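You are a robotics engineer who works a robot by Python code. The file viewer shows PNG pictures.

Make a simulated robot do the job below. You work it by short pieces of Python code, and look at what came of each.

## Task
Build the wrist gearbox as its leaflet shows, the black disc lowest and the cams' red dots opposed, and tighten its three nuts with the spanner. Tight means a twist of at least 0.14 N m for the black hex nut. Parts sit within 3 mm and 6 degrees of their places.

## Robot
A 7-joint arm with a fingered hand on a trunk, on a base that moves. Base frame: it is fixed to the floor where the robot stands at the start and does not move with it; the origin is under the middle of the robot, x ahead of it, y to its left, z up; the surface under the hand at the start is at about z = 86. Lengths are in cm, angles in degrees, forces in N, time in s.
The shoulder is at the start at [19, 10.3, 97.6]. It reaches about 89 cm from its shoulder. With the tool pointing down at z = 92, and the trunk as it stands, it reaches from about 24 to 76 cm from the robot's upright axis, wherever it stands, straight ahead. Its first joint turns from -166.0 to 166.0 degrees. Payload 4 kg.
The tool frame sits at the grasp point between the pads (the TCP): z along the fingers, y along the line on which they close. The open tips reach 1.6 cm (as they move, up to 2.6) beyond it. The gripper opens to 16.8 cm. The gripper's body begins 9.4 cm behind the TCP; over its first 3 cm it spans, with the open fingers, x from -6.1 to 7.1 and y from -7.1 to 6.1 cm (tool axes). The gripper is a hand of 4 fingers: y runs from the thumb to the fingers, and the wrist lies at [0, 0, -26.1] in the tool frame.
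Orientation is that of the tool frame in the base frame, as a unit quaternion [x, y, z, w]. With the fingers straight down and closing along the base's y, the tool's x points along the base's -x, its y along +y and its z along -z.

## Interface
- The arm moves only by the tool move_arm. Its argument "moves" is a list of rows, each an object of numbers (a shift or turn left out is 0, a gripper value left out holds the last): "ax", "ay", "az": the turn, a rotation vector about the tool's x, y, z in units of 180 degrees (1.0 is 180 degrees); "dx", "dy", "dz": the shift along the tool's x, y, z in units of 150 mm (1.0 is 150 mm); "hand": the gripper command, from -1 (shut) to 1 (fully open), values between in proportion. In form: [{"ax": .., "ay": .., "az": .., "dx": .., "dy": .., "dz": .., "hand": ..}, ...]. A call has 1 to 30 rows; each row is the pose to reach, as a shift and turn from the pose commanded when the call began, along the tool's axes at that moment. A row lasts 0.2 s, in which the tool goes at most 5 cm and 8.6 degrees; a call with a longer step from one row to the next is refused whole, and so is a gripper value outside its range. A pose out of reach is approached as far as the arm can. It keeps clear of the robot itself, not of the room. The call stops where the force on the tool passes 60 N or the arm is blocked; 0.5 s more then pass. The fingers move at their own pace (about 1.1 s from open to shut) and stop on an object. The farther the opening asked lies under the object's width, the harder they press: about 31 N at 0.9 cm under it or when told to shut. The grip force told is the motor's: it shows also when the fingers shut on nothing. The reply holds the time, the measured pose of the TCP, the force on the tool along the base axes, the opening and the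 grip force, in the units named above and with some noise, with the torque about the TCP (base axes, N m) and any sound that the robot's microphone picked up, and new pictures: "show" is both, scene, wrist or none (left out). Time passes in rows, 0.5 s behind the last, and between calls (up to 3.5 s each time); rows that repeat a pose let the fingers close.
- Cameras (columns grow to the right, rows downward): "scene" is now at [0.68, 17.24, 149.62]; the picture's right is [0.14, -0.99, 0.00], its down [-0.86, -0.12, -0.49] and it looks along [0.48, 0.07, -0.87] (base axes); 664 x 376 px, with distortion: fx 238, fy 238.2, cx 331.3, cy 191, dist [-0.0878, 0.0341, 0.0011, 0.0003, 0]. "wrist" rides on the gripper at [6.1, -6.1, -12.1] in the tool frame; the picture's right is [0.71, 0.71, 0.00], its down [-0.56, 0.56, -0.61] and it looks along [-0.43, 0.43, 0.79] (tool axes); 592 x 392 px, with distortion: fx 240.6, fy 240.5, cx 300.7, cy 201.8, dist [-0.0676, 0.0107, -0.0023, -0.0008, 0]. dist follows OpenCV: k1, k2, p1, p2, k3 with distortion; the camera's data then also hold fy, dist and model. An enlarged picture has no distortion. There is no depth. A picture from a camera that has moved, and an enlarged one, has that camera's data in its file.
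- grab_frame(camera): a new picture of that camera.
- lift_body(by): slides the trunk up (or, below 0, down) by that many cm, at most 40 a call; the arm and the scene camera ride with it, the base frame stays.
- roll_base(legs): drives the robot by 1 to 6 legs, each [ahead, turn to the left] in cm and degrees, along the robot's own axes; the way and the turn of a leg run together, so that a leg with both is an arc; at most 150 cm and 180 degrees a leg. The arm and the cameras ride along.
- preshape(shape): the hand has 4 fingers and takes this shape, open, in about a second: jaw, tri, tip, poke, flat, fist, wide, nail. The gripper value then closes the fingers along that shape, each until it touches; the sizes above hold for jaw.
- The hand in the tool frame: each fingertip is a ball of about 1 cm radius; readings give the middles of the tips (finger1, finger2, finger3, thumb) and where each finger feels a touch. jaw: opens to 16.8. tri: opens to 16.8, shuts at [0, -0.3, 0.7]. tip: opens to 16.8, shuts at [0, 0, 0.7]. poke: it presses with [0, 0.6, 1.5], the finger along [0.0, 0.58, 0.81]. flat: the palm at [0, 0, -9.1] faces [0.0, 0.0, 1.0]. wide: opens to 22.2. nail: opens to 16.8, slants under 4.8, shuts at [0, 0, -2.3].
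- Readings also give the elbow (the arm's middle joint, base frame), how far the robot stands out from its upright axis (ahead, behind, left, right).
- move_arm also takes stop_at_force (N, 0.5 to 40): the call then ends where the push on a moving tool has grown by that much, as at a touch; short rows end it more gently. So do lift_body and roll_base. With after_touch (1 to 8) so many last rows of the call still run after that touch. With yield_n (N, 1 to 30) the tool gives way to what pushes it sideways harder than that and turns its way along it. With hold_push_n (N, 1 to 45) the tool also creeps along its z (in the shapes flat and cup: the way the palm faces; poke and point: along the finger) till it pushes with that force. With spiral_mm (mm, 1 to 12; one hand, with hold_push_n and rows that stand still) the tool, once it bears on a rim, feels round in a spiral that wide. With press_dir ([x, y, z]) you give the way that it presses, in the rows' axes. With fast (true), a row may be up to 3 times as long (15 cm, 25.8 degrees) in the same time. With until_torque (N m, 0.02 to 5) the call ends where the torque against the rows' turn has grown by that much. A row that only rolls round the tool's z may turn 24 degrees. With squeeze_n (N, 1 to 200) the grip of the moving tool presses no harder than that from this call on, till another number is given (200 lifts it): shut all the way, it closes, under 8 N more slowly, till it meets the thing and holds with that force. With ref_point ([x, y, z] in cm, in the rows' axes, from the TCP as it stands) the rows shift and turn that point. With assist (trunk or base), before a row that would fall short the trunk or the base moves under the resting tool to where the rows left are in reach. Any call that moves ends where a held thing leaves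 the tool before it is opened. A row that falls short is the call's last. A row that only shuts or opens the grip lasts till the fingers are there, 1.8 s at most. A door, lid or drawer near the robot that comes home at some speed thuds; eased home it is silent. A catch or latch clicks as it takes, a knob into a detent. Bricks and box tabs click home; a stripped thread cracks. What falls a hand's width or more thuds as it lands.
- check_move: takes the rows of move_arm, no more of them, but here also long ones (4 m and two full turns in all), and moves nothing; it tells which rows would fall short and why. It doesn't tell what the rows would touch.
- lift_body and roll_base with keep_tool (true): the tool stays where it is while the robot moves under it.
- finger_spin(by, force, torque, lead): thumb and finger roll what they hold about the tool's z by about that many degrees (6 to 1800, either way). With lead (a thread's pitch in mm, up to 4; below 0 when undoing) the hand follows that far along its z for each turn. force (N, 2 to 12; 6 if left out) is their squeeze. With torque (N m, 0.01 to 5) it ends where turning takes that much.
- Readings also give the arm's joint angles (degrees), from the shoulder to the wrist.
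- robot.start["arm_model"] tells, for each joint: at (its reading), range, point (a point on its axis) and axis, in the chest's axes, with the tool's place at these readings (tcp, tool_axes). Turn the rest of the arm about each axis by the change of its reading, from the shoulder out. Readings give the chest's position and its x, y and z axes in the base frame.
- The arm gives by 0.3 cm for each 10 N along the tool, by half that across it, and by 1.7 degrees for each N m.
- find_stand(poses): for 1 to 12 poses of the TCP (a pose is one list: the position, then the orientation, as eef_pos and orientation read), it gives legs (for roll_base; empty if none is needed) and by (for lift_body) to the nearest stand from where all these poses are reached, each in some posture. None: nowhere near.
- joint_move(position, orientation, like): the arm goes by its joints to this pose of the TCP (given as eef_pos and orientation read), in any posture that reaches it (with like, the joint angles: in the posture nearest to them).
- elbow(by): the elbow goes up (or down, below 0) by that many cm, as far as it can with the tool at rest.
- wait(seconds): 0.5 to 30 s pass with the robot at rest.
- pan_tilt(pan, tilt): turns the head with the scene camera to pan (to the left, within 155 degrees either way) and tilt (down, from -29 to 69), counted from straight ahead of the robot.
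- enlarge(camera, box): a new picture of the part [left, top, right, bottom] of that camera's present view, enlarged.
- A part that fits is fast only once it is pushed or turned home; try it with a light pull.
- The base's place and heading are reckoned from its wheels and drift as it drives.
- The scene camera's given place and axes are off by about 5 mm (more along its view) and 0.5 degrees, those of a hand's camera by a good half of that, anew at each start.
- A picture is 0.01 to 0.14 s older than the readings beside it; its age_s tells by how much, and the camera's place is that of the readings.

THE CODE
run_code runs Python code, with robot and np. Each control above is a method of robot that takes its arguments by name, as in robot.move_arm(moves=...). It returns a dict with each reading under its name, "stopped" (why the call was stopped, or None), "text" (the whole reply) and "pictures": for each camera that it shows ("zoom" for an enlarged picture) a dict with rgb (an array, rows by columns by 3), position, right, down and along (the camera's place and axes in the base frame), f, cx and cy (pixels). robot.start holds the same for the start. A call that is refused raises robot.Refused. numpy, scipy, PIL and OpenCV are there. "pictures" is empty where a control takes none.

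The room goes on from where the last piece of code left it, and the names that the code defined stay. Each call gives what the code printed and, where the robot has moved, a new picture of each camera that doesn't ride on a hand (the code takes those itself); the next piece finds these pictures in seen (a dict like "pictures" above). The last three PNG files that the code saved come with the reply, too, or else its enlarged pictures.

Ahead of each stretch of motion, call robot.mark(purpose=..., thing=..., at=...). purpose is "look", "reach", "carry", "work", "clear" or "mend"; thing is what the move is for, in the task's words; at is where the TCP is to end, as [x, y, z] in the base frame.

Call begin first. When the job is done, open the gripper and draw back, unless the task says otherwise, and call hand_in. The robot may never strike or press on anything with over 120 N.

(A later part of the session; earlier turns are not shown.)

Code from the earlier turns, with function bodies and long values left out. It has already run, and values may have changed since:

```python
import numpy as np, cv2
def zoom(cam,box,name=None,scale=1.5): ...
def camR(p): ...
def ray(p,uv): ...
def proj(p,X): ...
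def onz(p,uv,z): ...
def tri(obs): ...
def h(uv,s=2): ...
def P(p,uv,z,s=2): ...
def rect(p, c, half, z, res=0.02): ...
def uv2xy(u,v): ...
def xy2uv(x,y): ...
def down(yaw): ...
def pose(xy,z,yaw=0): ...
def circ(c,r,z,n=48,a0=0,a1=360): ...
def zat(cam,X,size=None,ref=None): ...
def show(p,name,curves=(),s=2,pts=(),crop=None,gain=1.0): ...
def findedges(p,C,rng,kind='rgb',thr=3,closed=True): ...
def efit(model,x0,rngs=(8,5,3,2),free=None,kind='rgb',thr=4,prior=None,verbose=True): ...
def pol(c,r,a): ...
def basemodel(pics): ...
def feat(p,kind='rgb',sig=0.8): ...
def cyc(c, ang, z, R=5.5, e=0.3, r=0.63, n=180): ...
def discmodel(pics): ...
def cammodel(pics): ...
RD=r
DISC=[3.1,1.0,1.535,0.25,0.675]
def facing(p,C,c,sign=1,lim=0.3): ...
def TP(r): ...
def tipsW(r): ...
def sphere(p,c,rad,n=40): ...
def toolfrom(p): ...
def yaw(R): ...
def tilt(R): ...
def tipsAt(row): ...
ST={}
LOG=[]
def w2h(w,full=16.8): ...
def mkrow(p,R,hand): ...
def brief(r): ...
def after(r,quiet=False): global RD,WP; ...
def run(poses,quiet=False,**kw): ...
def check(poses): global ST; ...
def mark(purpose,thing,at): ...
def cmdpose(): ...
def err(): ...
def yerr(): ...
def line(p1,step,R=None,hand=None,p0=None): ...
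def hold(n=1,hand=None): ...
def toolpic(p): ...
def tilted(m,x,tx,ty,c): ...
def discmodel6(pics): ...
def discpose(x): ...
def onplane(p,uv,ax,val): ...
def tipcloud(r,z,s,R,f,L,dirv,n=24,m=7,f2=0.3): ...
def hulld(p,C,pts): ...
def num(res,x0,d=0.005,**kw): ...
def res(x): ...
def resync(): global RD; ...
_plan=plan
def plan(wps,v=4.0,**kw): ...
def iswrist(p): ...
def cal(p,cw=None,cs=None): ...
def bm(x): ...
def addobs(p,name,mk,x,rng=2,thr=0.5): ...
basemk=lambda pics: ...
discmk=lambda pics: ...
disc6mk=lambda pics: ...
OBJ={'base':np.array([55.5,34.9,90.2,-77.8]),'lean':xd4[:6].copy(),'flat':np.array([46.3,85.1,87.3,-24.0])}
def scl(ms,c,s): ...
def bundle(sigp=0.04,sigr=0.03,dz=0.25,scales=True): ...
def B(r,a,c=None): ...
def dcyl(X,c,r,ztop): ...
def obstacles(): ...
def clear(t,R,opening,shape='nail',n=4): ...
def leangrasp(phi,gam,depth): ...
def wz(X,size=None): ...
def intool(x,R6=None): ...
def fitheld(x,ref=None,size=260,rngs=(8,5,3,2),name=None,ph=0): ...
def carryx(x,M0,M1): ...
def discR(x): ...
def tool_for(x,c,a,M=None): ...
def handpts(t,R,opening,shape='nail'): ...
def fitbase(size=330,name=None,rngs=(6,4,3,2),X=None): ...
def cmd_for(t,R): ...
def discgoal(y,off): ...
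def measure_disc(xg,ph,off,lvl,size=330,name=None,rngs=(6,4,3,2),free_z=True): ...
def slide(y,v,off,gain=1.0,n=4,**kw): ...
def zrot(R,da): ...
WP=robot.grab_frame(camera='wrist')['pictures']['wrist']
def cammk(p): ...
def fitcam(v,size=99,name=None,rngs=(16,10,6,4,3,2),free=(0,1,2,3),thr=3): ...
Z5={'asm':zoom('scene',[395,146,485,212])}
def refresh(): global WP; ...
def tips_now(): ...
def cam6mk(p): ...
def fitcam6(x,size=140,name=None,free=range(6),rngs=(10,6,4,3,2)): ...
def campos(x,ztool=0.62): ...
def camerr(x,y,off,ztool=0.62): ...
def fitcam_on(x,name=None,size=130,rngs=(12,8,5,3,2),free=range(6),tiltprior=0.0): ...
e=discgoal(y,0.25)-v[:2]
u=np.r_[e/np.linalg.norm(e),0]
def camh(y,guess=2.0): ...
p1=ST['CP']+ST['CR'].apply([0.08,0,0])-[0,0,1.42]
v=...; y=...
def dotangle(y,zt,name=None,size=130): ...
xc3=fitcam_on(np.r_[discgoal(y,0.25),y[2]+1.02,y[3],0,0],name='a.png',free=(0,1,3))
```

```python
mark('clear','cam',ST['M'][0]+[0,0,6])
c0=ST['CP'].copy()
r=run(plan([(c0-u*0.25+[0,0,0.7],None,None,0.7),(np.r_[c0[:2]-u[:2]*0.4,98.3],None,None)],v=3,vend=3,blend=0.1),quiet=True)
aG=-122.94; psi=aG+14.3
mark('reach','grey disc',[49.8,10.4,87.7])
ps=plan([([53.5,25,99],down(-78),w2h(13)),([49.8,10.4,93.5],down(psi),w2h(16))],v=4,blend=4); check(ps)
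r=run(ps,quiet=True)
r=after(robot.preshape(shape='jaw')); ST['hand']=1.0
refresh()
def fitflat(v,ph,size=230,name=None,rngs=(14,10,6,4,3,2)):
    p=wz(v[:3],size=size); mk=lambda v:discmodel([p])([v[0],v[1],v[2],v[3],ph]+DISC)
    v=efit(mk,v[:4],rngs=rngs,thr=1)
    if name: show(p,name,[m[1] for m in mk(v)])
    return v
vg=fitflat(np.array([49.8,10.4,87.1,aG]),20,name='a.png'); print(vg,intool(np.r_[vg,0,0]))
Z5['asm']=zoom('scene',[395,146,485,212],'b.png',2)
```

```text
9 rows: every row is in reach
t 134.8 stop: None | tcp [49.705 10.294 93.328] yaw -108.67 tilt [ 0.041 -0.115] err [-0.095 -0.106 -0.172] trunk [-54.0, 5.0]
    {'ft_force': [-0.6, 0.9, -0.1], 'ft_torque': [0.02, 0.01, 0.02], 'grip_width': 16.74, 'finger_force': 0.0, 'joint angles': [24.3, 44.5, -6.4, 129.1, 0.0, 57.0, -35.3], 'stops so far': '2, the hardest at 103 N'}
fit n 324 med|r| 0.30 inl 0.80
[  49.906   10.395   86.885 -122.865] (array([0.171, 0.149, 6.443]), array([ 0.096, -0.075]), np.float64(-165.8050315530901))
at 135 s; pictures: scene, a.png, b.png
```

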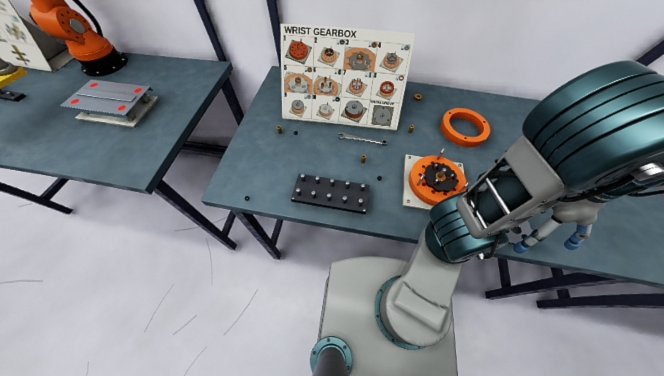

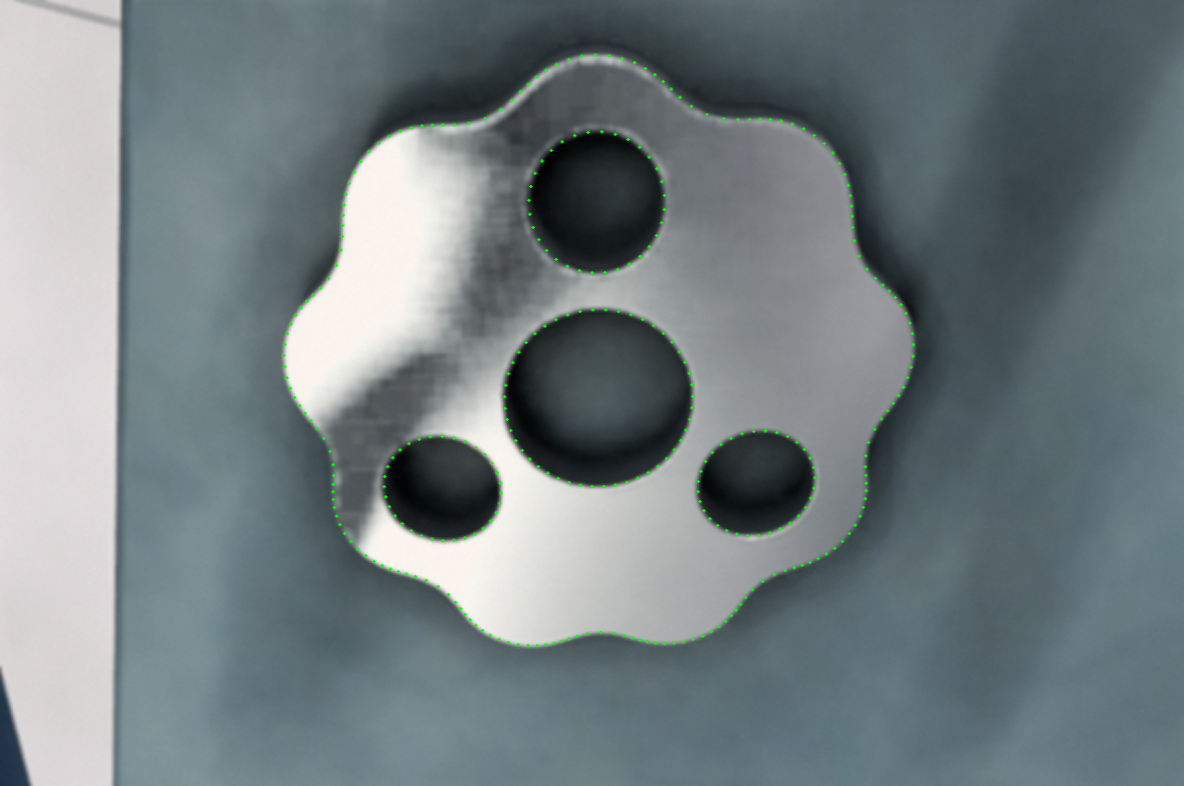

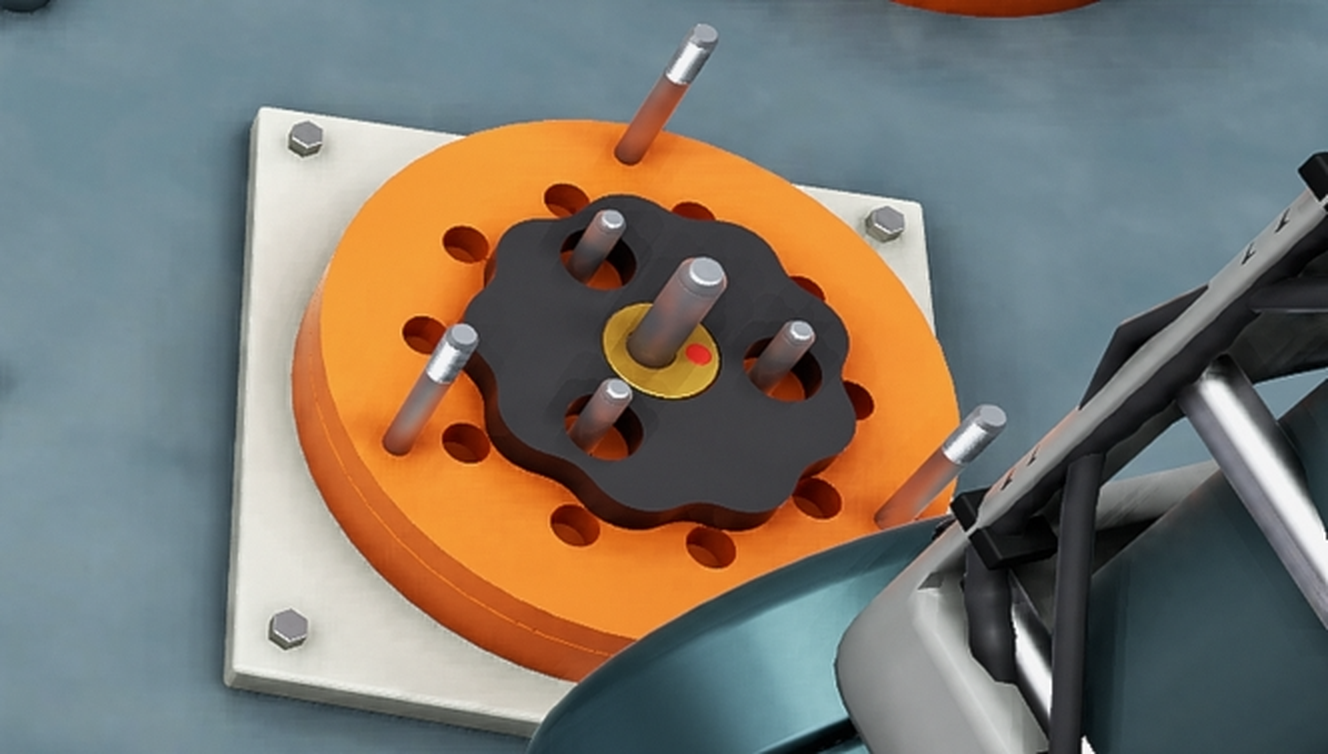

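```python
import inspect
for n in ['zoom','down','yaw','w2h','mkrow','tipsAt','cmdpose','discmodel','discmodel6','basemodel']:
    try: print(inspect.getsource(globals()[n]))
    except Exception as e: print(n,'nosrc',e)
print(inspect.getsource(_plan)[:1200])
refresh()
sc=robot.grab_frame(camera='scene')['pictures']['scene']
show(sc,'a.png'); show(WP,'b.png')
vg=fitflat(vg,20,name='c.png'); print(vg)
```

```text
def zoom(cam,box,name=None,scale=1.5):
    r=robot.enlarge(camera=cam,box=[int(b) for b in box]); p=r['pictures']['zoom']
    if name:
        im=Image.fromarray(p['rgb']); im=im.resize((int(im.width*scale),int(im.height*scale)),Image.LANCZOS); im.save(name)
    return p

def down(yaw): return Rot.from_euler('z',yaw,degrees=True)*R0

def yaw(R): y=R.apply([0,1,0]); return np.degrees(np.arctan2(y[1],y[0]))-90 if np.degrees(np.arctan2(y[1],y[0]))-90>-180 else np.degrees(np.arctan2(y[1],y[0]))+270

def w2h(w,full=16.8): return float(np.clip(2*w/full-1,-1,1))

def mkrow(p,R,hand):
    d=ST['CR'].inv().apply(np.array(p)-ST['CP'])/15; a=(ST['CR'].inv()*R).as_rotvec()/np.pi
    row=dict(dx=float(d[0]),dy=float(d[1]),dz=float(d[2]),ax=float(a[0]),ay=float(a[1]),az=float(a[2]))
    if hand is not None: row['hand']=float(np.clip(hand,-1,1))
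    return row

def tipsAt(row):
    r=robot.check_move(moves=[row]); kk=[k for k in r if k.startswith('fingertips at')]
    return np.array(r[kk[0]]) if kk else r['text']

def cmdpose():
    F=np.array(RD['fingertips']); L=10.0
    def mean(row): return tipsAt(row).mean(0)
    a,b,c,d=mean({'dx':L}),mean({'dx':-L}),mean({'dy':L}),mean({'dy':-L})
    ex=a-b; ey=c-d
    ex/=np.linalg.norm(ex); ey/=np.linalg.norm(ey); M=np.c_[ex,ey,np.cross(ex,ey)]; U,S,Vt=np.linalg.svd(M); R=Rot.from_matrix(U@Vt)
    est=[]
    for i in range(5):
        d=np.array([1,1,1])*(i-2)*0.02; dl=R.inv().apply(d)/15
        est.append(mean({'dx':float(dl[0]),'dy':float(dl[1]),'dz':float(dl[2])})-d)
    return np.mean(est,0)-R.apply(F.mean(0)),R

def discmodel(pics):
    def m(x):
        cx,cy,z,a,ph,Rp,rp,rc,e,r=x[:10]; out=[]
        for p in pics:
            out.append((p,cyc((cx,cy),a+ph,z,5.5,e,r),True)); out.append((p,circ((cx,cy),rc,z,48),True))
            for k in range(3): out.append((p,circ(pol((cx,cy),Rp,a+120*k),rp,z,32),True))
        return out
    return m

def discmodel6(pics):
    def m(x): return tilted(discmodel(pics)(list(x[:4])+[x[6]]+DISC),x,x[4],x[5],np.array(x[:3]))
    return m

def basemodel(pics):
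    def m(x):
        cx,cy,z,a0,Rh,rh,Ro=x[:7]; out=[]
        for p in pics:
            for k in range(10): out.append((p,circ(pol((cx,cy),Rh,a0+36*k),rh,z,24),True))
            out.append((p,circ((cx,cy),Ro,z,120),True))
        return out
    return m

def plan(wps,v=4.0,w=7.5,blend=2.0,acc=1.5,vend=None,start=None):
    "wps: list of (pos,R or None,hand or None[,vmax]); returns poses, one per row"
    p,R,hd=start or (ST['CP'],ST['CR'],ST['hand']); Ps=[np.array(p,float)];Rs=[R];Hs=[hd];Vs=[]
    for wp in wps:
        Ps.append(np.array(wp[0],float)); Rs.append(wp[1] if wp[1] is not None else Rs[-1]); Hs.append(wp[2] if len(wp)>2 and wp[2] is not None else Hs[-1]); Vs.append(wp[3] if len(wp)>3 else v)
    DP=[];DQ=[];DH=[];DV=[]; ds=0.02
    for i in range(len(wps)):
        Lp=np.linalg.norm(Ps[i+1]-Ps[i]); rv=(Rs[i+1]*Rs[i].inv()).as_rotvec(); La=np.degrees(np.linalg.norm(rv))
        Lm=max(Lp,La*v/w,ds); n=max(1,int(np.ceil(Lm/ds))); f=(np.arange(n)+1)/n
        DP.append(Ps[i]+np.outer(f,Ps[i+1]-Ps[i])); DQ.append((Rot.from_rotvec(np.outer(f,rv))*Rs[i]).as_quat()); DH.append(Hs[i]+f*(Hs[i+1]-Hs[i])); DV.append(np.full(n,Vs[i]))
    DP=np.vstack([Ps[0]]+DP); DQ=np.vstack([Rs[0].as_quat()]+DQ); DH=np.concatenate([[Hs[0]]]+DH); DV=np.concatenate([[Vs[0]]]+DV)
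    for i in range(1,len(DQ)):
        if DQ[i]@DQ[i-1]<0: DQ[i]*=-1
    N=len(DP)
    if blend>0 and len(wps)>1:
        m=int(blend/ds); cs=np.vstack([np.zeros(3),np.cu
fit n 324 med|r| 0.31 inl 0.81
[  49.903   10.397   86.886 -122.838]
at 135 s; pictures: a.png, b.png, c.png
```

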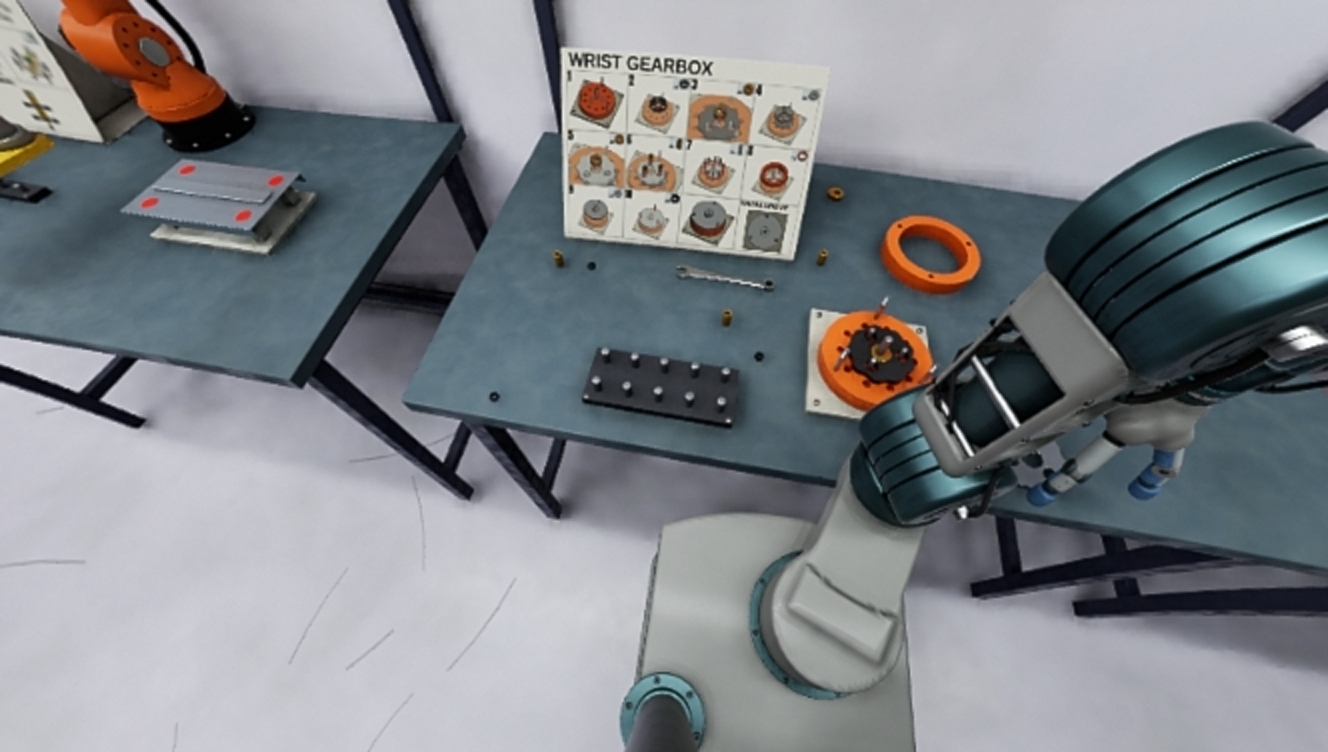

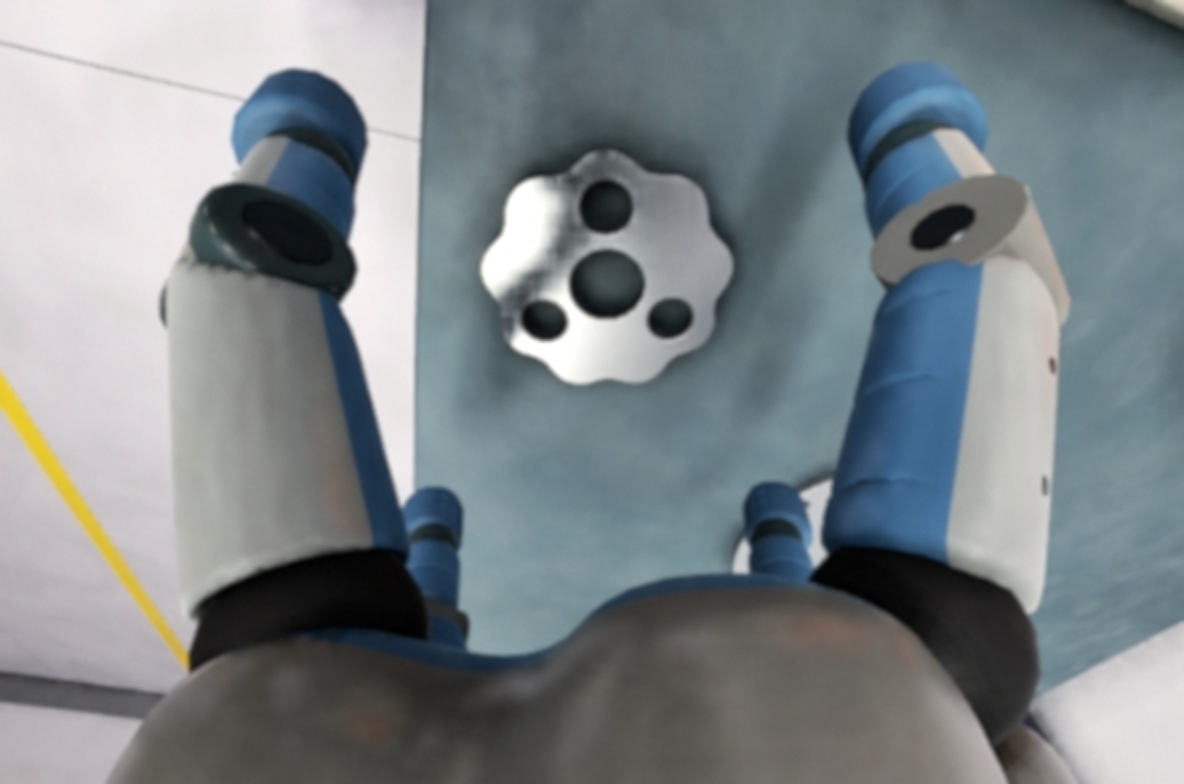

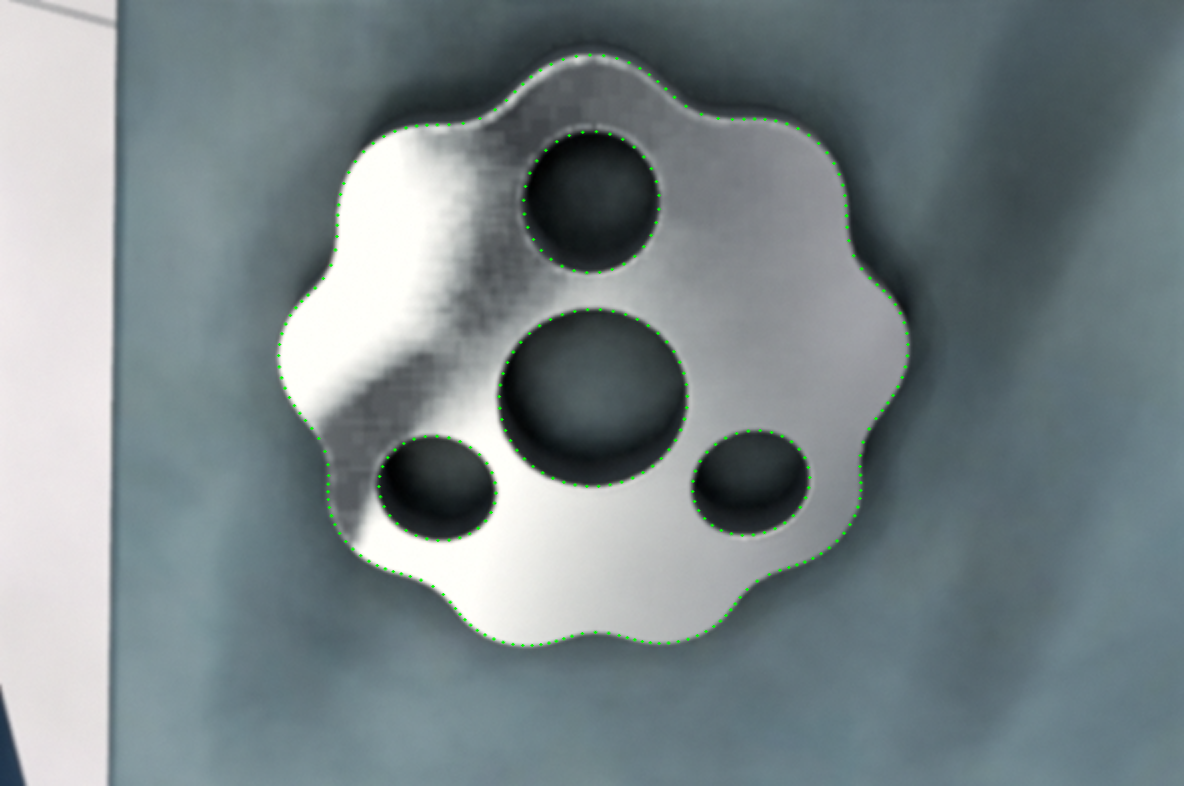

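```python
def plog(a,b):
    for i,(r,M,cp,cr) in list(enumerate(LOG))[a:b]:
        print(i,r.get('t'),r.get('shape'),np.round(M[0],2),'yaw %.0f'%yaw(M[1]),'F',r.get('ft_force'),'w',r.get('grip_width'),'f',r.get('finger_force'),r.get('fingertips'),r.get('touch'),(r['stopped'] or '')[:40])
plog(0,43)
```

```text
3]] [[5.66, -0.01, 1.42], None, [-5.96, -0.3, 1.29], None] 
4 18.1 jaw [46.33 85.17 87.82] yaw 51 F [-1.0, 1.6, 1.0] w 9.36 f 14.4 [[5.36, -0.04, 0.72], [-0.03, 5.63, 0.7], [-5.68, -0.01, 0.76], [-0.01, -5.67, 0.59]] [[4.81, -0.04, 0.78], [0.14, 5.01, 0.77], [-5.07, -0.27, 0.66], [-0.02, -4.96, 0.61]] 
5 19.2 jaw [46.4  85.25 90.22] yaw 51 F [0.4, 0.7, -5.0] w 9.36 f 13.4 [[5.36, -0.04, 0.72], [-0.03, 5.63, 0.7], [-5.68, -0.01, 0.76], [-0.01, -5.67, 0.59]] [[4.8, 0.05, 0.77], [0.22, 4.92, 0.76], [-5.12, -0.28, 0.75], [0.04, -5.01, 0.78]] 
6 23.8 jaw [54.61 39.43 98.01] yaw 3 F [0.2, -1.3, -0.3] w 4.85 f 13.6 [[1.67, -0.02, -0.17], [0.04, 1.78, -0.1], [-2.03, -0.02, -0.04], [0.04, -2.56, 0.28]] None stopped in row 21: the held thing left t
7 28.9 jaw [ 55.46  49.67 101.01] yaw -105 F [0.6, 0.9, -0.2] w 13.54 f 0.0 [[7.58, 0.01, 0.71], [0.08, 7.6, 0.61], [-7.6, -0.02, 0.7], [0.03, -7.62, 0.67]] None 
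8 29.8 nail [ 55.45  49.64 101.01] yaw -105 F [-0.6, -0.1, 0.2] w 16.66 f 0.0 [[12.16, -0.07, -1.15], [0.0, 9.33, 0.57], [-12.24, -0.06, -1.3], [-0.03, -9.39, 0.66]] None 
9 31.6 nail [55.79 47.68 90.67] yaw -107 F [0.2, 0.2, -0.2] w 10.51 f 0.1 [[12.36, 0.01, -1.15], [0.02, 6.1, 0.67], [-12.38, 0.0, -1.14], [-0.02, -6.22, 0.7]] None 
10 34.1 nail [55.88 47.49 89.04] yaw -107 F [0.1, 0.0, 0.5] w 10.88 f 0.1 [[12.41, 0.04, -1.24], [-0.03, 6.43, 0.7], [-12.41, -0.06, -1.29], [-0.03, -6.39, 0.72]] None 
11 36.4 nail [55.94 47.79 89.15] yaw -107 F [-0.5, 1.4, -0.1] w 9.03 f 20.3 [[11.03, -0.02, -0.14], [0.01, 5.36, 0.7], [-10.5, -0.01, 0.11], [0.01, -5.54, 0.66]] [[11.2, -0.12, 0.58], [0.02, 4.85, 0.76], None, [0.1, -4.9, 0.59]] 
12 37.6 nail [56.08 47.49 91.24] yaw -107 F [-0.9, -0.2, -4.5] w 9.03 f 20.1 [[11.03, -0.02, -0.14], [0.01, 5.36, 0.7], [-9.87, -0.02, 0.46], [0.01, -5.54, 0.66]] [None, [-0.04, 4.81, 0.7], None, [0.09, -4.89, 0.59]] 
13 38.6 nail [55.93 47.7  92.13] yaw -107 F [0.7, 0.0, -4.2] w 9.03 f 20.4 [[11.03, -0.02, -0.14], [0.01, 5.36, 0.7], [-9.87, -0.02, 0.46], [0.01, -5.54, 0.66]] [None, [-0.02, 4.76, 0.72], None, [0.11, -4.82, 0.58]] 
14 42.2 nail [56.23 34.78 96.34] yaw -111 F [-0.6, -0.2, -4.9] w 9.02 f 20.4 [[11.03, -0.02, -0.14], [0.01, 5.36, 0.7], [-9.87, -0.02, 0.46], [0.01, -5.54, 0.66]] [None, [0.16, 4.87, 0.72], None, [0.07, -4.96, 0.58]] 
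15 44.3 nail [56.06 34.64 92.25] yaw -111 F [-1.0, 0.2, -4.2] w 8.96 f 20.0 [[11.03, -0.02, -0.14], [0.01, 5.36, 0.7], [-9.87, -0.02, 0.46], [0.01, -5.54, 0.66]] [None, [0.13, 4.86, 0.72], None, [-0.01, -4.9, 0.64]] 
16 46.7 nail [55.99 34.68 91.78] yaw -111 F [-0.7, -0.5, -3.4] w 8.96 f 20.0 [[11.03, -0.02, -0.14], [0.01, 5.36, 0.7], [-9.87, -0.02, 0.46], [0.01, -5.54, 0.66]] [None, [0.11, 4.79, 0.83], None, [-0.13, -4.89, 0.59]] stopped in row 9: the force on the tool 
17 47.9 nail [55.98 34.67 91.93] yaw -111 F [-0.5, -0.4, 1.7] w 8.74 f 2.5 [[11.49, 0.04, -0.36], [0.02, 5.08, 0.58], [-10.6, 0.0, 0.06], [0.03, -5.4, 0.74]] [None, [0.24, 4.51, 1.04], None, [-0.01, -4.9, 0.99]] 
18 49.3 nail [55.87 34.36 91.98] yaw -113 F [-0.1, 1.8, 3.6] w 8.39 f 5.2 [[11.17, 0.05, -0.26], [0.02, 4.92, 0.63], [-11.17, 0.03, -0.28], [-0.05, -5.27, 0.55]] [None, [0.21, 4.47, 1.06], None, [-0.04, -4.95, 1.0]] 
19 51.4 nail [56.06 35.03 91.8 ] yaw -107 F [0.0, -0.6, 0.1] w 10.24 f 0.0 [[12.55, -0.05, -1.33], [-0.03, 6.09, 0.71], [-12.37, 0.06, -1.26], [-0.06, -6.07, 0.63]] None 
20 53.2 nail [56.33 34.99 91.76] yaw -107 F [0.8, 0.1, 0.7] w 10.16 f 0.0 [[12.55, -0.05, -1.33], [0.06, 5.97, 0.73], [-12.37, 0.06, -1.26], [-0.06, -6.07, 0.63]] [None, [-0.61, 6.45, 1.81], None, None] stopped in row 7: the force on the tool 
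21 54.7 nail [56.1  34.39 92.25] yaw -107 F [-5.5, -14.6, 1.8] w 6.95 f 17.2 [[10.66, -0.02, 0.02], [0.0, 3.39, 0.16], [-10.58, 0.0, 0.09], [-0.03, -3.9, 0.07]] [None, None, None, [0.14, -4.02, 1.11]] stopped in row 3: the force on the tool 
22 55.2 nail [56.16 35.07 92.38] yaw -106 F [0.6, -2.0, 6.8] w 6.97 f 0.0 [[12.2, -0.07, -1.05], [-0.01, 3.54, 0.26], [-12.15, -0.04, -1.09], [0.03, -4.5, 0.51]] [None, [-0.58, 3.65, 1.24], None, [-0.29, -4.58, 1.08]] 
23 56.7 nail [55.73 35.26 92.69] yaw -107 F [0.8, -0.1, -0.9] w 10.12 f 0.1 [[12.34, 0.03, -1.3], [0.06, 5.95, 0.78], [-12.33, 0.01, -1.3], [0.03, -6.01, 0.59]] None 
24 59.6 nail [56.36 34.6  91.9 ] yaw -107 F [-2.3, -0.1, 1.7] w 10.21 f 0.0 [[12.34, 0.03, -1.3], [0.06, 5.95, 0.78], [-12.33, 0.01, -1.3], [-0.06, -6.15, 0.78]] [None, None, None, [-0.08, -5.78, 1.11]] 
25 61.5 nail [56.75 34.49 91.87] yaw -107 F [-0.8, 1.1, 6.8] w 10.17 f 0.0 [[12.34, 0.03, -1.3], [0.06, 5.95, 0.78], [-12.33, 0.01, -1.3], [-0.06, -6.15, 0.78]] [None, None, None, [-0.05, -6.03, 1.12]] 
26 62.7 nail [55.91 34.81 91.89] yaw -107 F [-0.4, 0.8, -0.3] w 10.17 f 0.1 [[12.34, 0.03, -1.3], [0.06, 5.95, 0.78], [-12.33, 0.01, -1.3], [-0.01, -6.01, 0.72]] None 
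27 64.2 nail [55.79 34.77 91.69] yaw -107 F [-0.8, 0.4, 0.9] w 10.22 f 0.1 [[12.34, 0.03, -1.3], [0.06, 5.95, 0.78], [-12.33, 0.01, -1.3], [0.0, -6.01, 0.72]] [None, [-0.59, 6.49, 1.67], None, [-0.35, -5.28, 0.82]] stopped in row 5: the force on the tool 
28 66.1 nail [56.32 34.64 91.68] yaw -107 F [-1.8, 1.6, 25.1] w 10.21 f 0.0 [[12.34, 0.03, -1.3], [0.06, 5.95, 0.78], [-12.33, 0.01, -1.3], [0.0, -6.01, 0.72]] [None, None, None, [-0.01, -5.67, 0.83]] 
29 66.6 nail [56.35 34.64 91.68] yaw -107 F [-2.0, 0.1, 3.1] w 10.12 f 0.1 [[12.34, 0.03, -1.3], [0.06, 5.95, 0.78], [-12.33, 0.01, -1.3], [0.05, -6.11, 0.6]] [None, [-0.58, 6.42, 1.66], None, [0.02, -5.71, 0.97]] 
30 68.4 nail [55.72 34.94 98.54] yaw -91 F [0.1, -0.2, -0.4] w 10.22 f 0.0 [[12.34, 0.03, -1.3], [0.04, 6.1, 0.7], [-12.33, 0.01, -1.3], [0.07, -5.93, 0.72]] None 
31 69.3 jaw [55.7  35.03 98.66] yaw -91 F [0.3, -0.4, -0.7] w 16.76 f 0.1 [[9.54, -0.01, 0.58], [0.01, 9.34, 0.65], [-9.43, 0.03, 0.58], [0.01, -9.28, 0.75]] None 
32 72.3 jaw [55.71 35.15 92.16] yaw -91 F [-0.5, -0.9, -0.1] w 11.44 f 0.0 [[6.77, 0.03, 0.72], [-0.05, 6.72, 0.67], [-6.77, 0.02, 0.55], [0.02, -6.66, 0.64]] None 
33 74.9 jaw [55.76 35.13 91.66] yaw -91 F [0.5, -1.2, 1.4] w 11.32 f 0.0 [[6.75, -0.04, 0.55], [-0.05, 6.72, 0.67], [-6.77, 0.02, 0.55], [0.02, -6.66, 0.64]] [None, None, None, [0.09, -7.2, 1.62]] stopped in row 10: the force on the tool
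34 77.0 jaw [55.88 35.09 92.12] yaw -91 F [-1.2, 1.0, 14.8] w 8.1 f 10.0 [[4.58, -0.06, 0.52], [0.01, 4.21, 0.53], [-4.6, 0.05, 0.59], [-0.01, -5.29, 0.65]] [[4.7, 0.25, 1.36], [-0.43, 4.41, 1.46], [-4.81, -0.31, 1.4], [-0.1, -5.47, 1.42]] 
35 78.3 jaw [55.61 34.75 92.43] yaw -92 F [-6.4, -7.0, 0.7] w 5.88 f 16.0 [[1.93, -0.04, -0.12], [0.05, 1.81, -0.2], [-2.93, 0.01, 0.29], [0.01, -3.51, 0.3]] [[1.18, 0.01, -0.08], None, [-2.6, 0.52, 0.36], None] stopped in row 4: the force on the tool 
36 80.8 jaw [55.88 34.9  93.73] yaw -91 F [-0.7, 0.3, 0.2] w 10.15 f 0.2 [[5.9, -0.03, 0.69], [-0.05, 6.05, 0.69], [-6.05, 0.0, 0.71], [0.04, -6.05, 0.69]] None 
37 83.3 jaw [56.65 34.94 92.23] yaw -91 F [-2.1, 0.5, 6.4] w 10.24 f 0.1 [[5.97, 0.01, 0.69], [-0.05, 6.05, 0.69], [-6.05, 0.0, 0.71], [0.0, -6.1, 0.68]] [None, None, None, [0.02, -6.17, 1.4]] 
38 85.2 jaw [57.41 34.97 92.2 ] yaw -91 F [-0.8, 1.3, 4.2] w 10.19 f 0.1 [[5.97, 0.01, 0.69], [-0.05, 6.05, 0.69], [-6.05, 0.0, 0.71], [0.01, -6.1, 0.58]] [None, None, None, [-0.12, -6.21, 1.55]] stopped in row 5: the force on the tool 
39 86.2 jaw [57.16 34.95 92.38] yaw -91 F [0.3, 0.4, 7.7] w 10.05 f 0.2 [[5.97, 0.01, 0.69], [-0.05, 6.05, 0.69], [-6.05, 0.0, 0.71], [-0.03, -5.84, 0.7]] [None, None, None, [0.04, -5.94, 1.48]] 
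40 87.5 jaw [57.4  34.83 99.06] yaw -91 F [-0.2, 1.0, 0.3] w 10.24 f 0.1 [[5.97, 0.01, 0.69], [-0.05, 6.05, 0.69], [-6.05, 0.0, 0.71], [0.0, -6.11, 0.67]] None 
41 90.3 jaw [51.55 -2.08 94.53] yaw -135 F [0.8, 0.1, 0.6] w 5.97 f 0.2 [[4.04, 0.02, 0.67], [0.0, 3.95, 0.65], [-3.95, 0.0, 0.72], [0.01, -4.02, 0.65]] None 
42 91.2 nail [51.55 -2.05 94.51] yaw -135 F [0.4, -0.1, 1.0] w 16.73 f 0.0 [[11.57, -0.04, -0.57], [-0.02, 9.17, 0.71], [-11.48, 0.0, -0.59], [0.0, -9.26, 0.75]] None
at 135 s; pictures: none, as the robot has not moved
```

```python
g=np.array([49.88,10.47])
e=err(); print(e)
p1=np.r_[g-e[:2],90.0]; p2=np.r_[g-e[:2],88.45]
mark('reach','grey disc',np.r_[g,87.75])
ps=plan([(p1,None,w2h(11.2)),(p2,None,w2h(11.2),0.6)],v=1.2,blend=0)
ps=[(p,R,w2h(11.2)) for p,R,hd in ps]
print(len(ps))
r=run(ps)
vg=fitflat(vg,20,size=300,name='a.png'); print(vg, ST['M'][1].inv().apply(vg[:3]-ST['M'][0]), RD['fingertips'])
```

```text
[-0.095 -0.106 -0.172]
6
t 136.5 stop: None | tcp [49.903 10.349 88.394] yaw -108.60 tilt [ 0.035 -0.163] err [-0.072 -0.227 -0.056] trunk [-54.0, 5.0]
    {'ft_force': [1.0, 0.2, -0.4], 'ft_torque': [-0.01, -0.04, 0.0], 'grip_width': 11.16, 'finger_force': 0.2, 'joint angles': [24.2, 44.2, 0.0, 133.8, 0.0, 46.1, -34.9], "joints allow a turn about the tool's z of": [210.0, -150.0], 'stops so far': '2, the hardest at 103 N'}
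fit n 324 med|r| 0.23 inl 0.90
[  49.963   10.314   86.991 -122.822] [-0.01   0.066  1.403] [[6.47, 0.05, 0.7], [0.04, 6.55, 0.69], [-6.5, 0.0, 0.68], [0.05, -6.48, 0.61]]
at 136 s; pictures: scene, a.png
```

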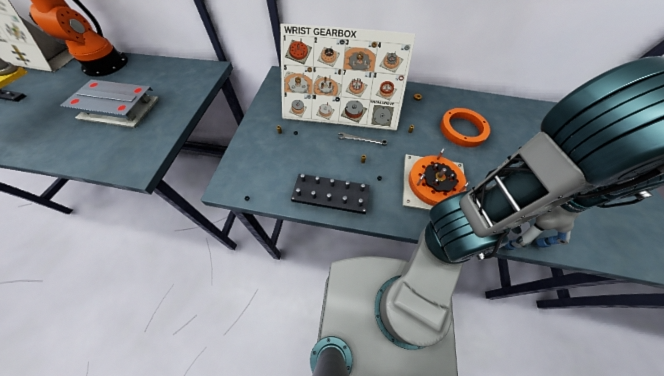

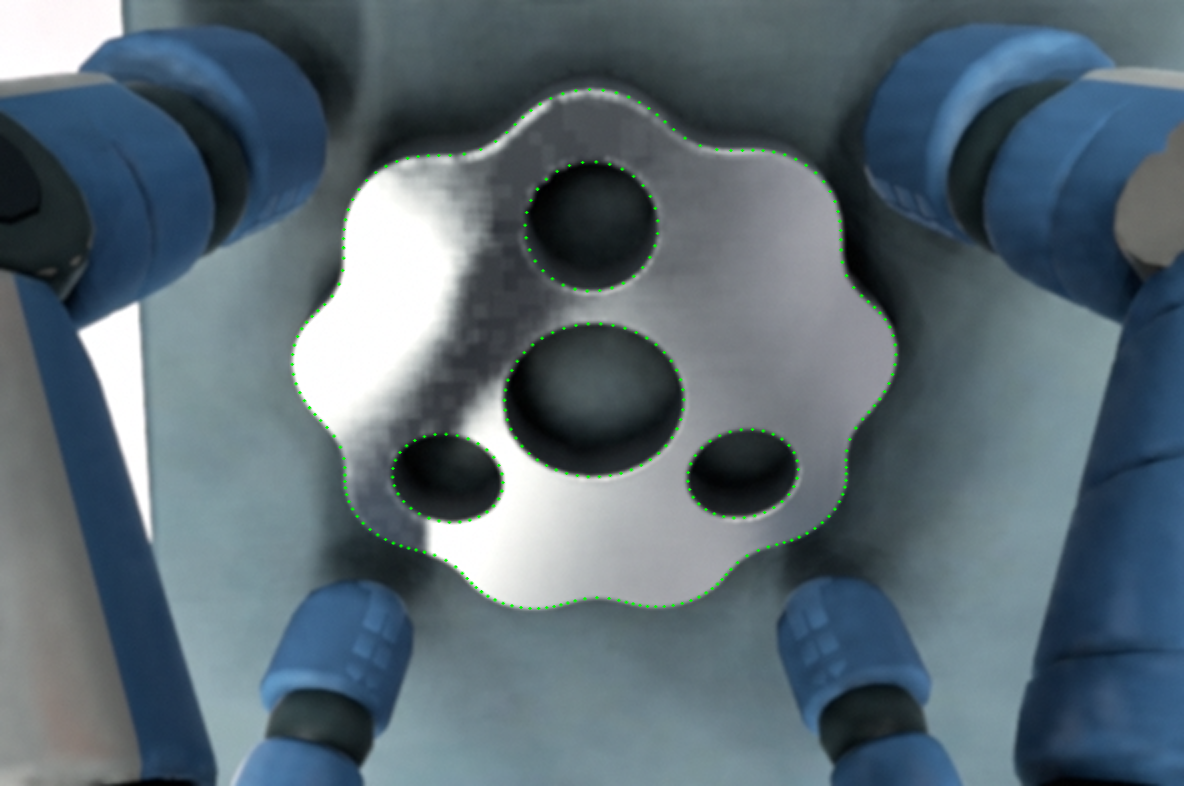

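```python
p=ST['CP'].copy(); p[2]=87.3
r=run(line(p,0.17,hand=w2h(10.6)),stop_at_force=10)
print(RD['fingertips'])
```

```text
t 138.7 stop: stopped in row 7: the force on the tool changed by as much as was asked; the commanded pose now lies on the row's line, as far along as the tool got | tcp [49.873 10.412 87.703] yaw -108.57 tilt [ 0.065 -0.062] err [-0.102 -0.164  0.403] trunk [-54.0, 5.0]
    {'ft_force': [-0.4, 0.0, 1.2], 'ft_torque': [0.01, -0.03, 0.0], 'grip_width': 10.65, 'finger_force': 0.0, 'touch': [None, [0.17, 6.66, 1.68], None, [0.1, -6.66, 1.76]], 'joint angles': [24.3, 44.0, 1.2, 134.3, 0.1, 44.5, -34.8], "joints allow a turn about the tool's z of": [210.0, -150.0], 'stops so far': '2, the hardest at 103 N', 'stopped in row 7': "the force on the tool changed by as much as was asked; the commanded pose now lies on the row's line, as far along as the tool got"}
   resync cmd [50.076 10.559 87.577] yaw -108.64 tilt [ 0.007 -0.023] meas-cmd [-0.203 -0.147  0.125]
[[6.29, -0.01, 0.75], [-0.05, 6.16, 0.66], [-6.33, 0.0, 0.66], [0.03, -6.15, 0.69]]
at 139 s; pictures: scene
```

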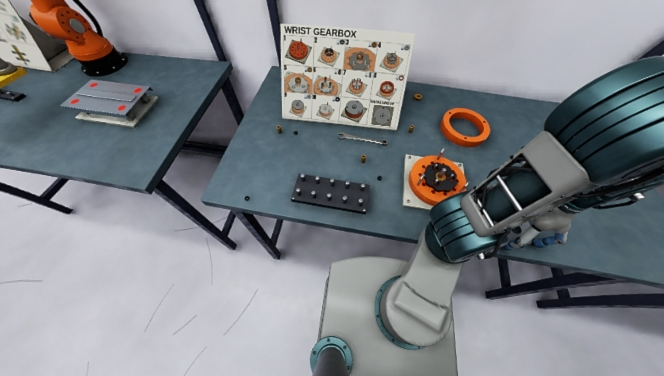

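```python
p=ST['CP'].copy(); p[2]=87.3
ps=[(p,ST['CR'],w2h(10.4)),(p,ST['CR'],-1.0),(p,ST['CR'],-1.0)]
r=run(ps,squeeze_n=22)
print(RD['fingertips'])
x=fitheld(np.r_[vg,0,0],ph=20,size=300,name='a.png'); print(x,intool(x)); X0=x.copy()
```

```text
t 139.8 stop: None | tcp [49.964 10.346 87.596] yaw -108.65 tilt [ 0.214 -0.161] err [-0.112 -0.213  0.296] trunk [-54.0, 5.0]
    {'ft_force': [0.4, 0.2, 8.4], 'mean force': [-0.63, 0.12, 8.64], 'ft_torque': [0.09, -0.03, -0.02], 'grip_width': 9.28, 'finger_force': 22.3, 'touch': [[5.2, -0.24, 0.85], [0.25, 4.76, 0.61], [-5.0, -0.23, 0.89], [-0.01, -5.05, 0.75]], 'joint angles': [24.3, 44.1, 1.2, 134.4, -0.1, 44.2, -34.8], "joints allow a turn about the tool's z of": [210.0, -150.0], 'stops so far': '2, the hardest at 103 N'}
[[5.59, 0.02, 0.56], [0.02, 5.31, 0.59], [-5.42, 0.0, 0.62], [-0.05, -5.66, 0.57]]
fit n 318 med|r| 0.22 inl 0.81
[  50.009   10.292   86.948 -122.766   -0.214   -0.01    20.   ] (array([-0.036,  0.057,  0.648]), array([-0.115, -0.177]), np.float64(-165.88222276307388))
at 140 s; pictures: scene, a.png
```

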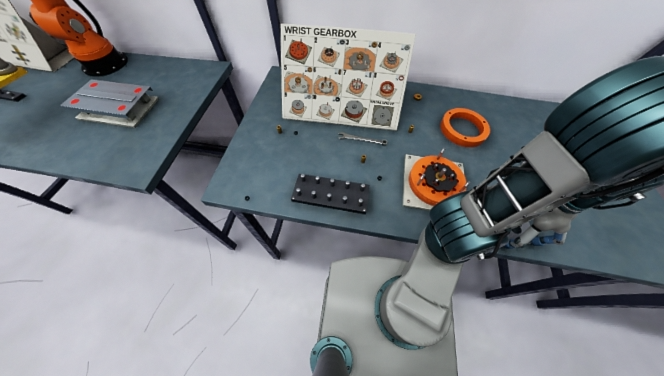

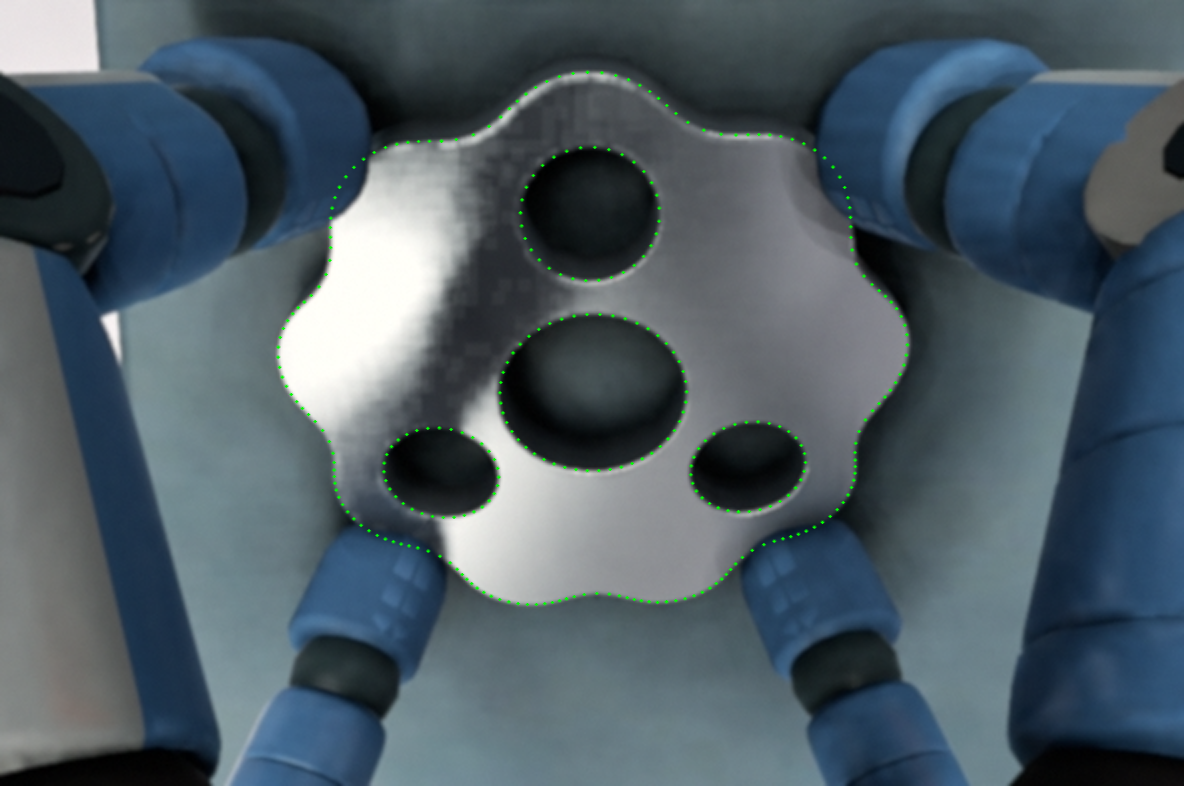

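```python
M0=ST['M']; gc=np.array([55.87,35.33]); d=gc-ST['CP'][:2]; d/=np.linalg.norm(d)
p1=ST['CP']+[0,0,1.9]; p2=np.r_[p1[:2]+d*7.5,89.5]
mark('carry','grey disc',[55.8,35.6,92.8])
ps=plan([(p1,None,None,0.8),(p2,zrot(ST['CR'],14),None)],v=2.5,blend=0.7,w=5)
print(len(ps))
r=run(ps)
print(RD['fingertips'])
x=fitheld(carryx(x,M0,ST['M']),ph=20,size=300,name='a.png'); print(x,intool(x))
```

```text
7
t 141.7 stop: None | tcp [51.422 17.829 89.466] yaw -94.57 tilt [-0.204  0.12 ] err [-0.363 -0.033 -0.034] trunk [-54.0, 5.0]
    {'ft_force': [0.2, -0.5, -4.7], 'ft_torque': [-0.01, -0.04, 0.0], 'grip_width': 9.29, 'finger_force': 21.8, 'touch': [[5.03, -0.19, 0.7], [0.27, 4.73, 0.72], [-4.74, -0.39, 0.77], [-0.01, -5.1, 0.71]], 'joint angles': [16.9, 41.2, -7.6, 139.5, 0.0, 48.3, -38.7], "joints allow a turn about the tool's z of": [220.0, -150.0], 'stops so far': '2, the hardest at 103 N'}
[[5.59, 0.02, 0.56], [0.02, 5.31, 0.59], [-5.42, 0.0, 0.62], [-0.05, -5.66, 0.57]]
fit n 314 med|r| 0.33 inl 0.74
[  51.465   17.797   88.8   -108.599    0.164    0.574   20.   ] (array([-0.029,  0.048,  0.666]), array([ 0.015, -0.372]), np.float64(-165.97152639312444))
at 142 s; pictures: scene, a.png
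```

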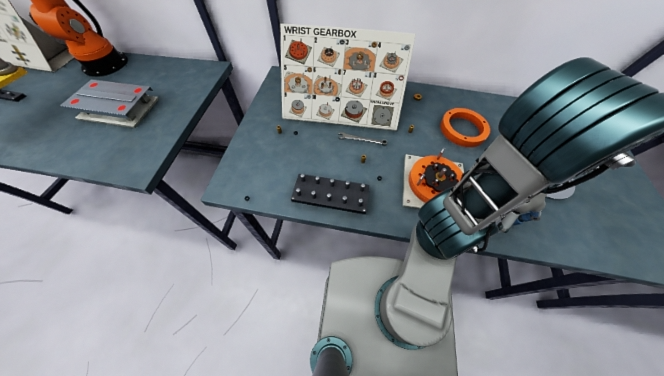

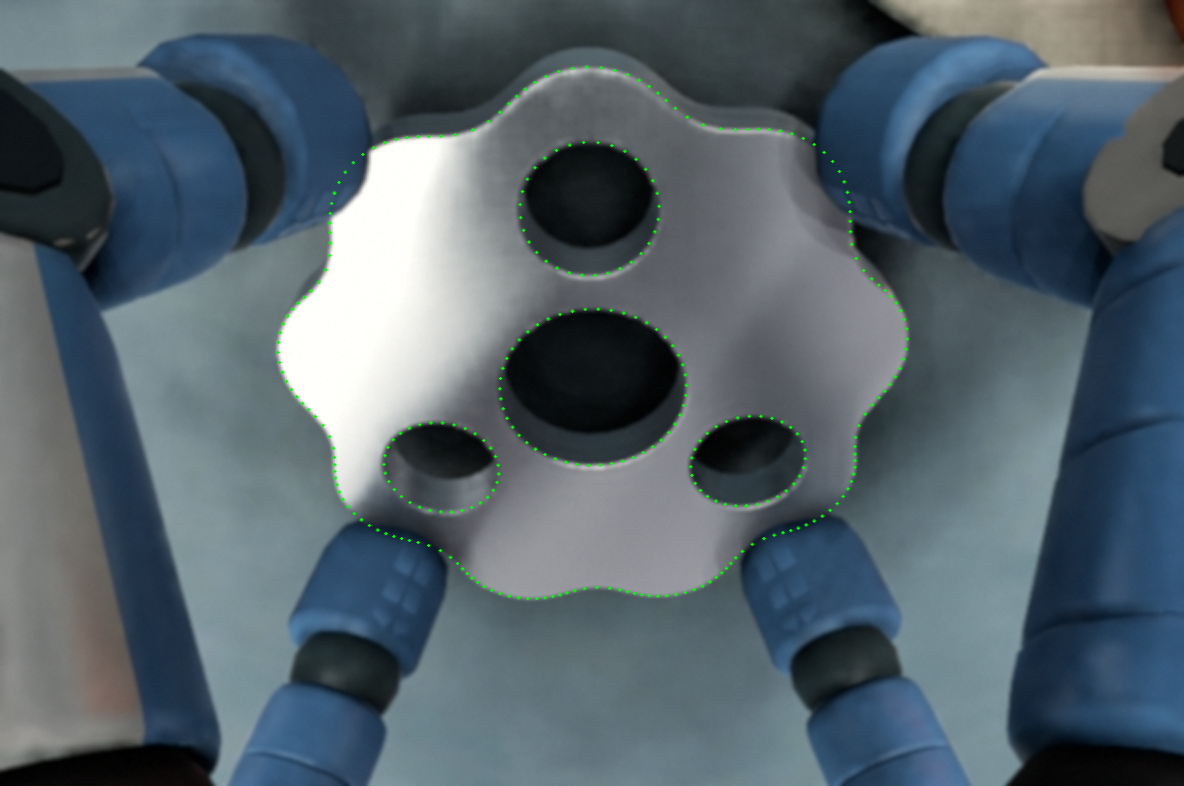

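```python
def rawzoom(): return robot.enlarge(camera='wrist',box=[150,40,450,239])['pictures']['zoom']
def relshift(a,b,pts,hw=14):
    A=cv2.cvtColor(a['rgb'],cv2.COLOR_RGB2GRAY).astype(np.float32); Bq=cv2.cvtColor(b['rgb'],cv2.COLOR_RGB2GRAY).astype(np.float32)
    out=[]
    for u,v,w in pts:
        u,v=int(u),int(v); W=np.eye(2,3,dtype=np.float32)
        try:
            cc,W=cv2.findTransformECC(A[v-w:v+w,u-w:u+w],Bq[v-w:v+w,u-w:u+w],W,cv2.MOTION_TRANSLATION,(3,100,1e-6),None,3); out.append(W[:,2])
        except Exception as e: out.append([np.nan]*2)
    return np.array(out)
za=rawzoom(); xs=[intool(fitheld(x,ph=20,size=300,rngs=(3,2)))[0] for i in range(3)]; print(np.mean(xs,0))
r=after(robot.wait(seconds=2.0))
zb=rawzoom(); xs=[intool(fitheld(x,ph=20,size=300,rngs=(3,2)))[0] for i in range(3)]; print(np.mean(xs,0))
x=fitheld(x,ph=20,size=300,rngs=(3,2)); print(intool(x))
c=cal(za); pts=[list(proj(c,np.r_[pol(x[:2],3.1,x[3]+120*k),x[2]])[0])+[42] for k in range(3)]+[list(proj(c,x[:3])[0])+[52]]
print(relshift(za,zb,pts), za['f'])
```

```text
fit n 314 med|r| 0.27 inl 0.73
fit n 314 med|r| 0.28 inl 0.73
fit n 312 med|r| 0.26 inl 0.75
[-0.029  0.043  0.662]
t 143.7 stop: None | tcp [51.651 17.852 89.368] yaw -94.62 tilt [-0.036  0.158] err [-0.133 -0.01  -0.132] trunk [-54.0, 5.0]
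    {'ft_force': [-0.4, 0.1, -4.7], 'mean force': [-0.18, 0.01, -4.56], 'ft_torque': [-0.03, -0.01, 0.02], 'grip_width': 9.28, 'finger_force': 22.5, 'touch': [[4.95, -0.16, 0.72], [0.24, 4.7, 0.78], [-4.89, -0.34, 0.69], [0.03, -5.13, 0.64]], 'joint angles': [17.0, 41.2, -7.5, 139.4, -0.1, 48.4, -38.7], 'stops so far': '2, the hardest at 103 N'}
fit n 248 med|r| 0.30 inl 0.73
fit n 253 med|r| 0.29 inl 0.73
fit n 250 med|r| 0.33 inl 0.69
[-0.018 -0.017  0.59 ]
fit n 250 med|r| 0.31 inl 0.72
(array([-0.018, -0.017,  0.592]), array([ 0.633, -0.506]), np.float64(-166.1581844785114))
[[-0.057 -0.076]
 [-0.022 -0.243]
 [-0.083  0.165]
 [-0.074 -0.092]] 450.9
at 144 s; pictures: scene, 556_zoom.png, 557_zoom.png, 558_zoom.png
```

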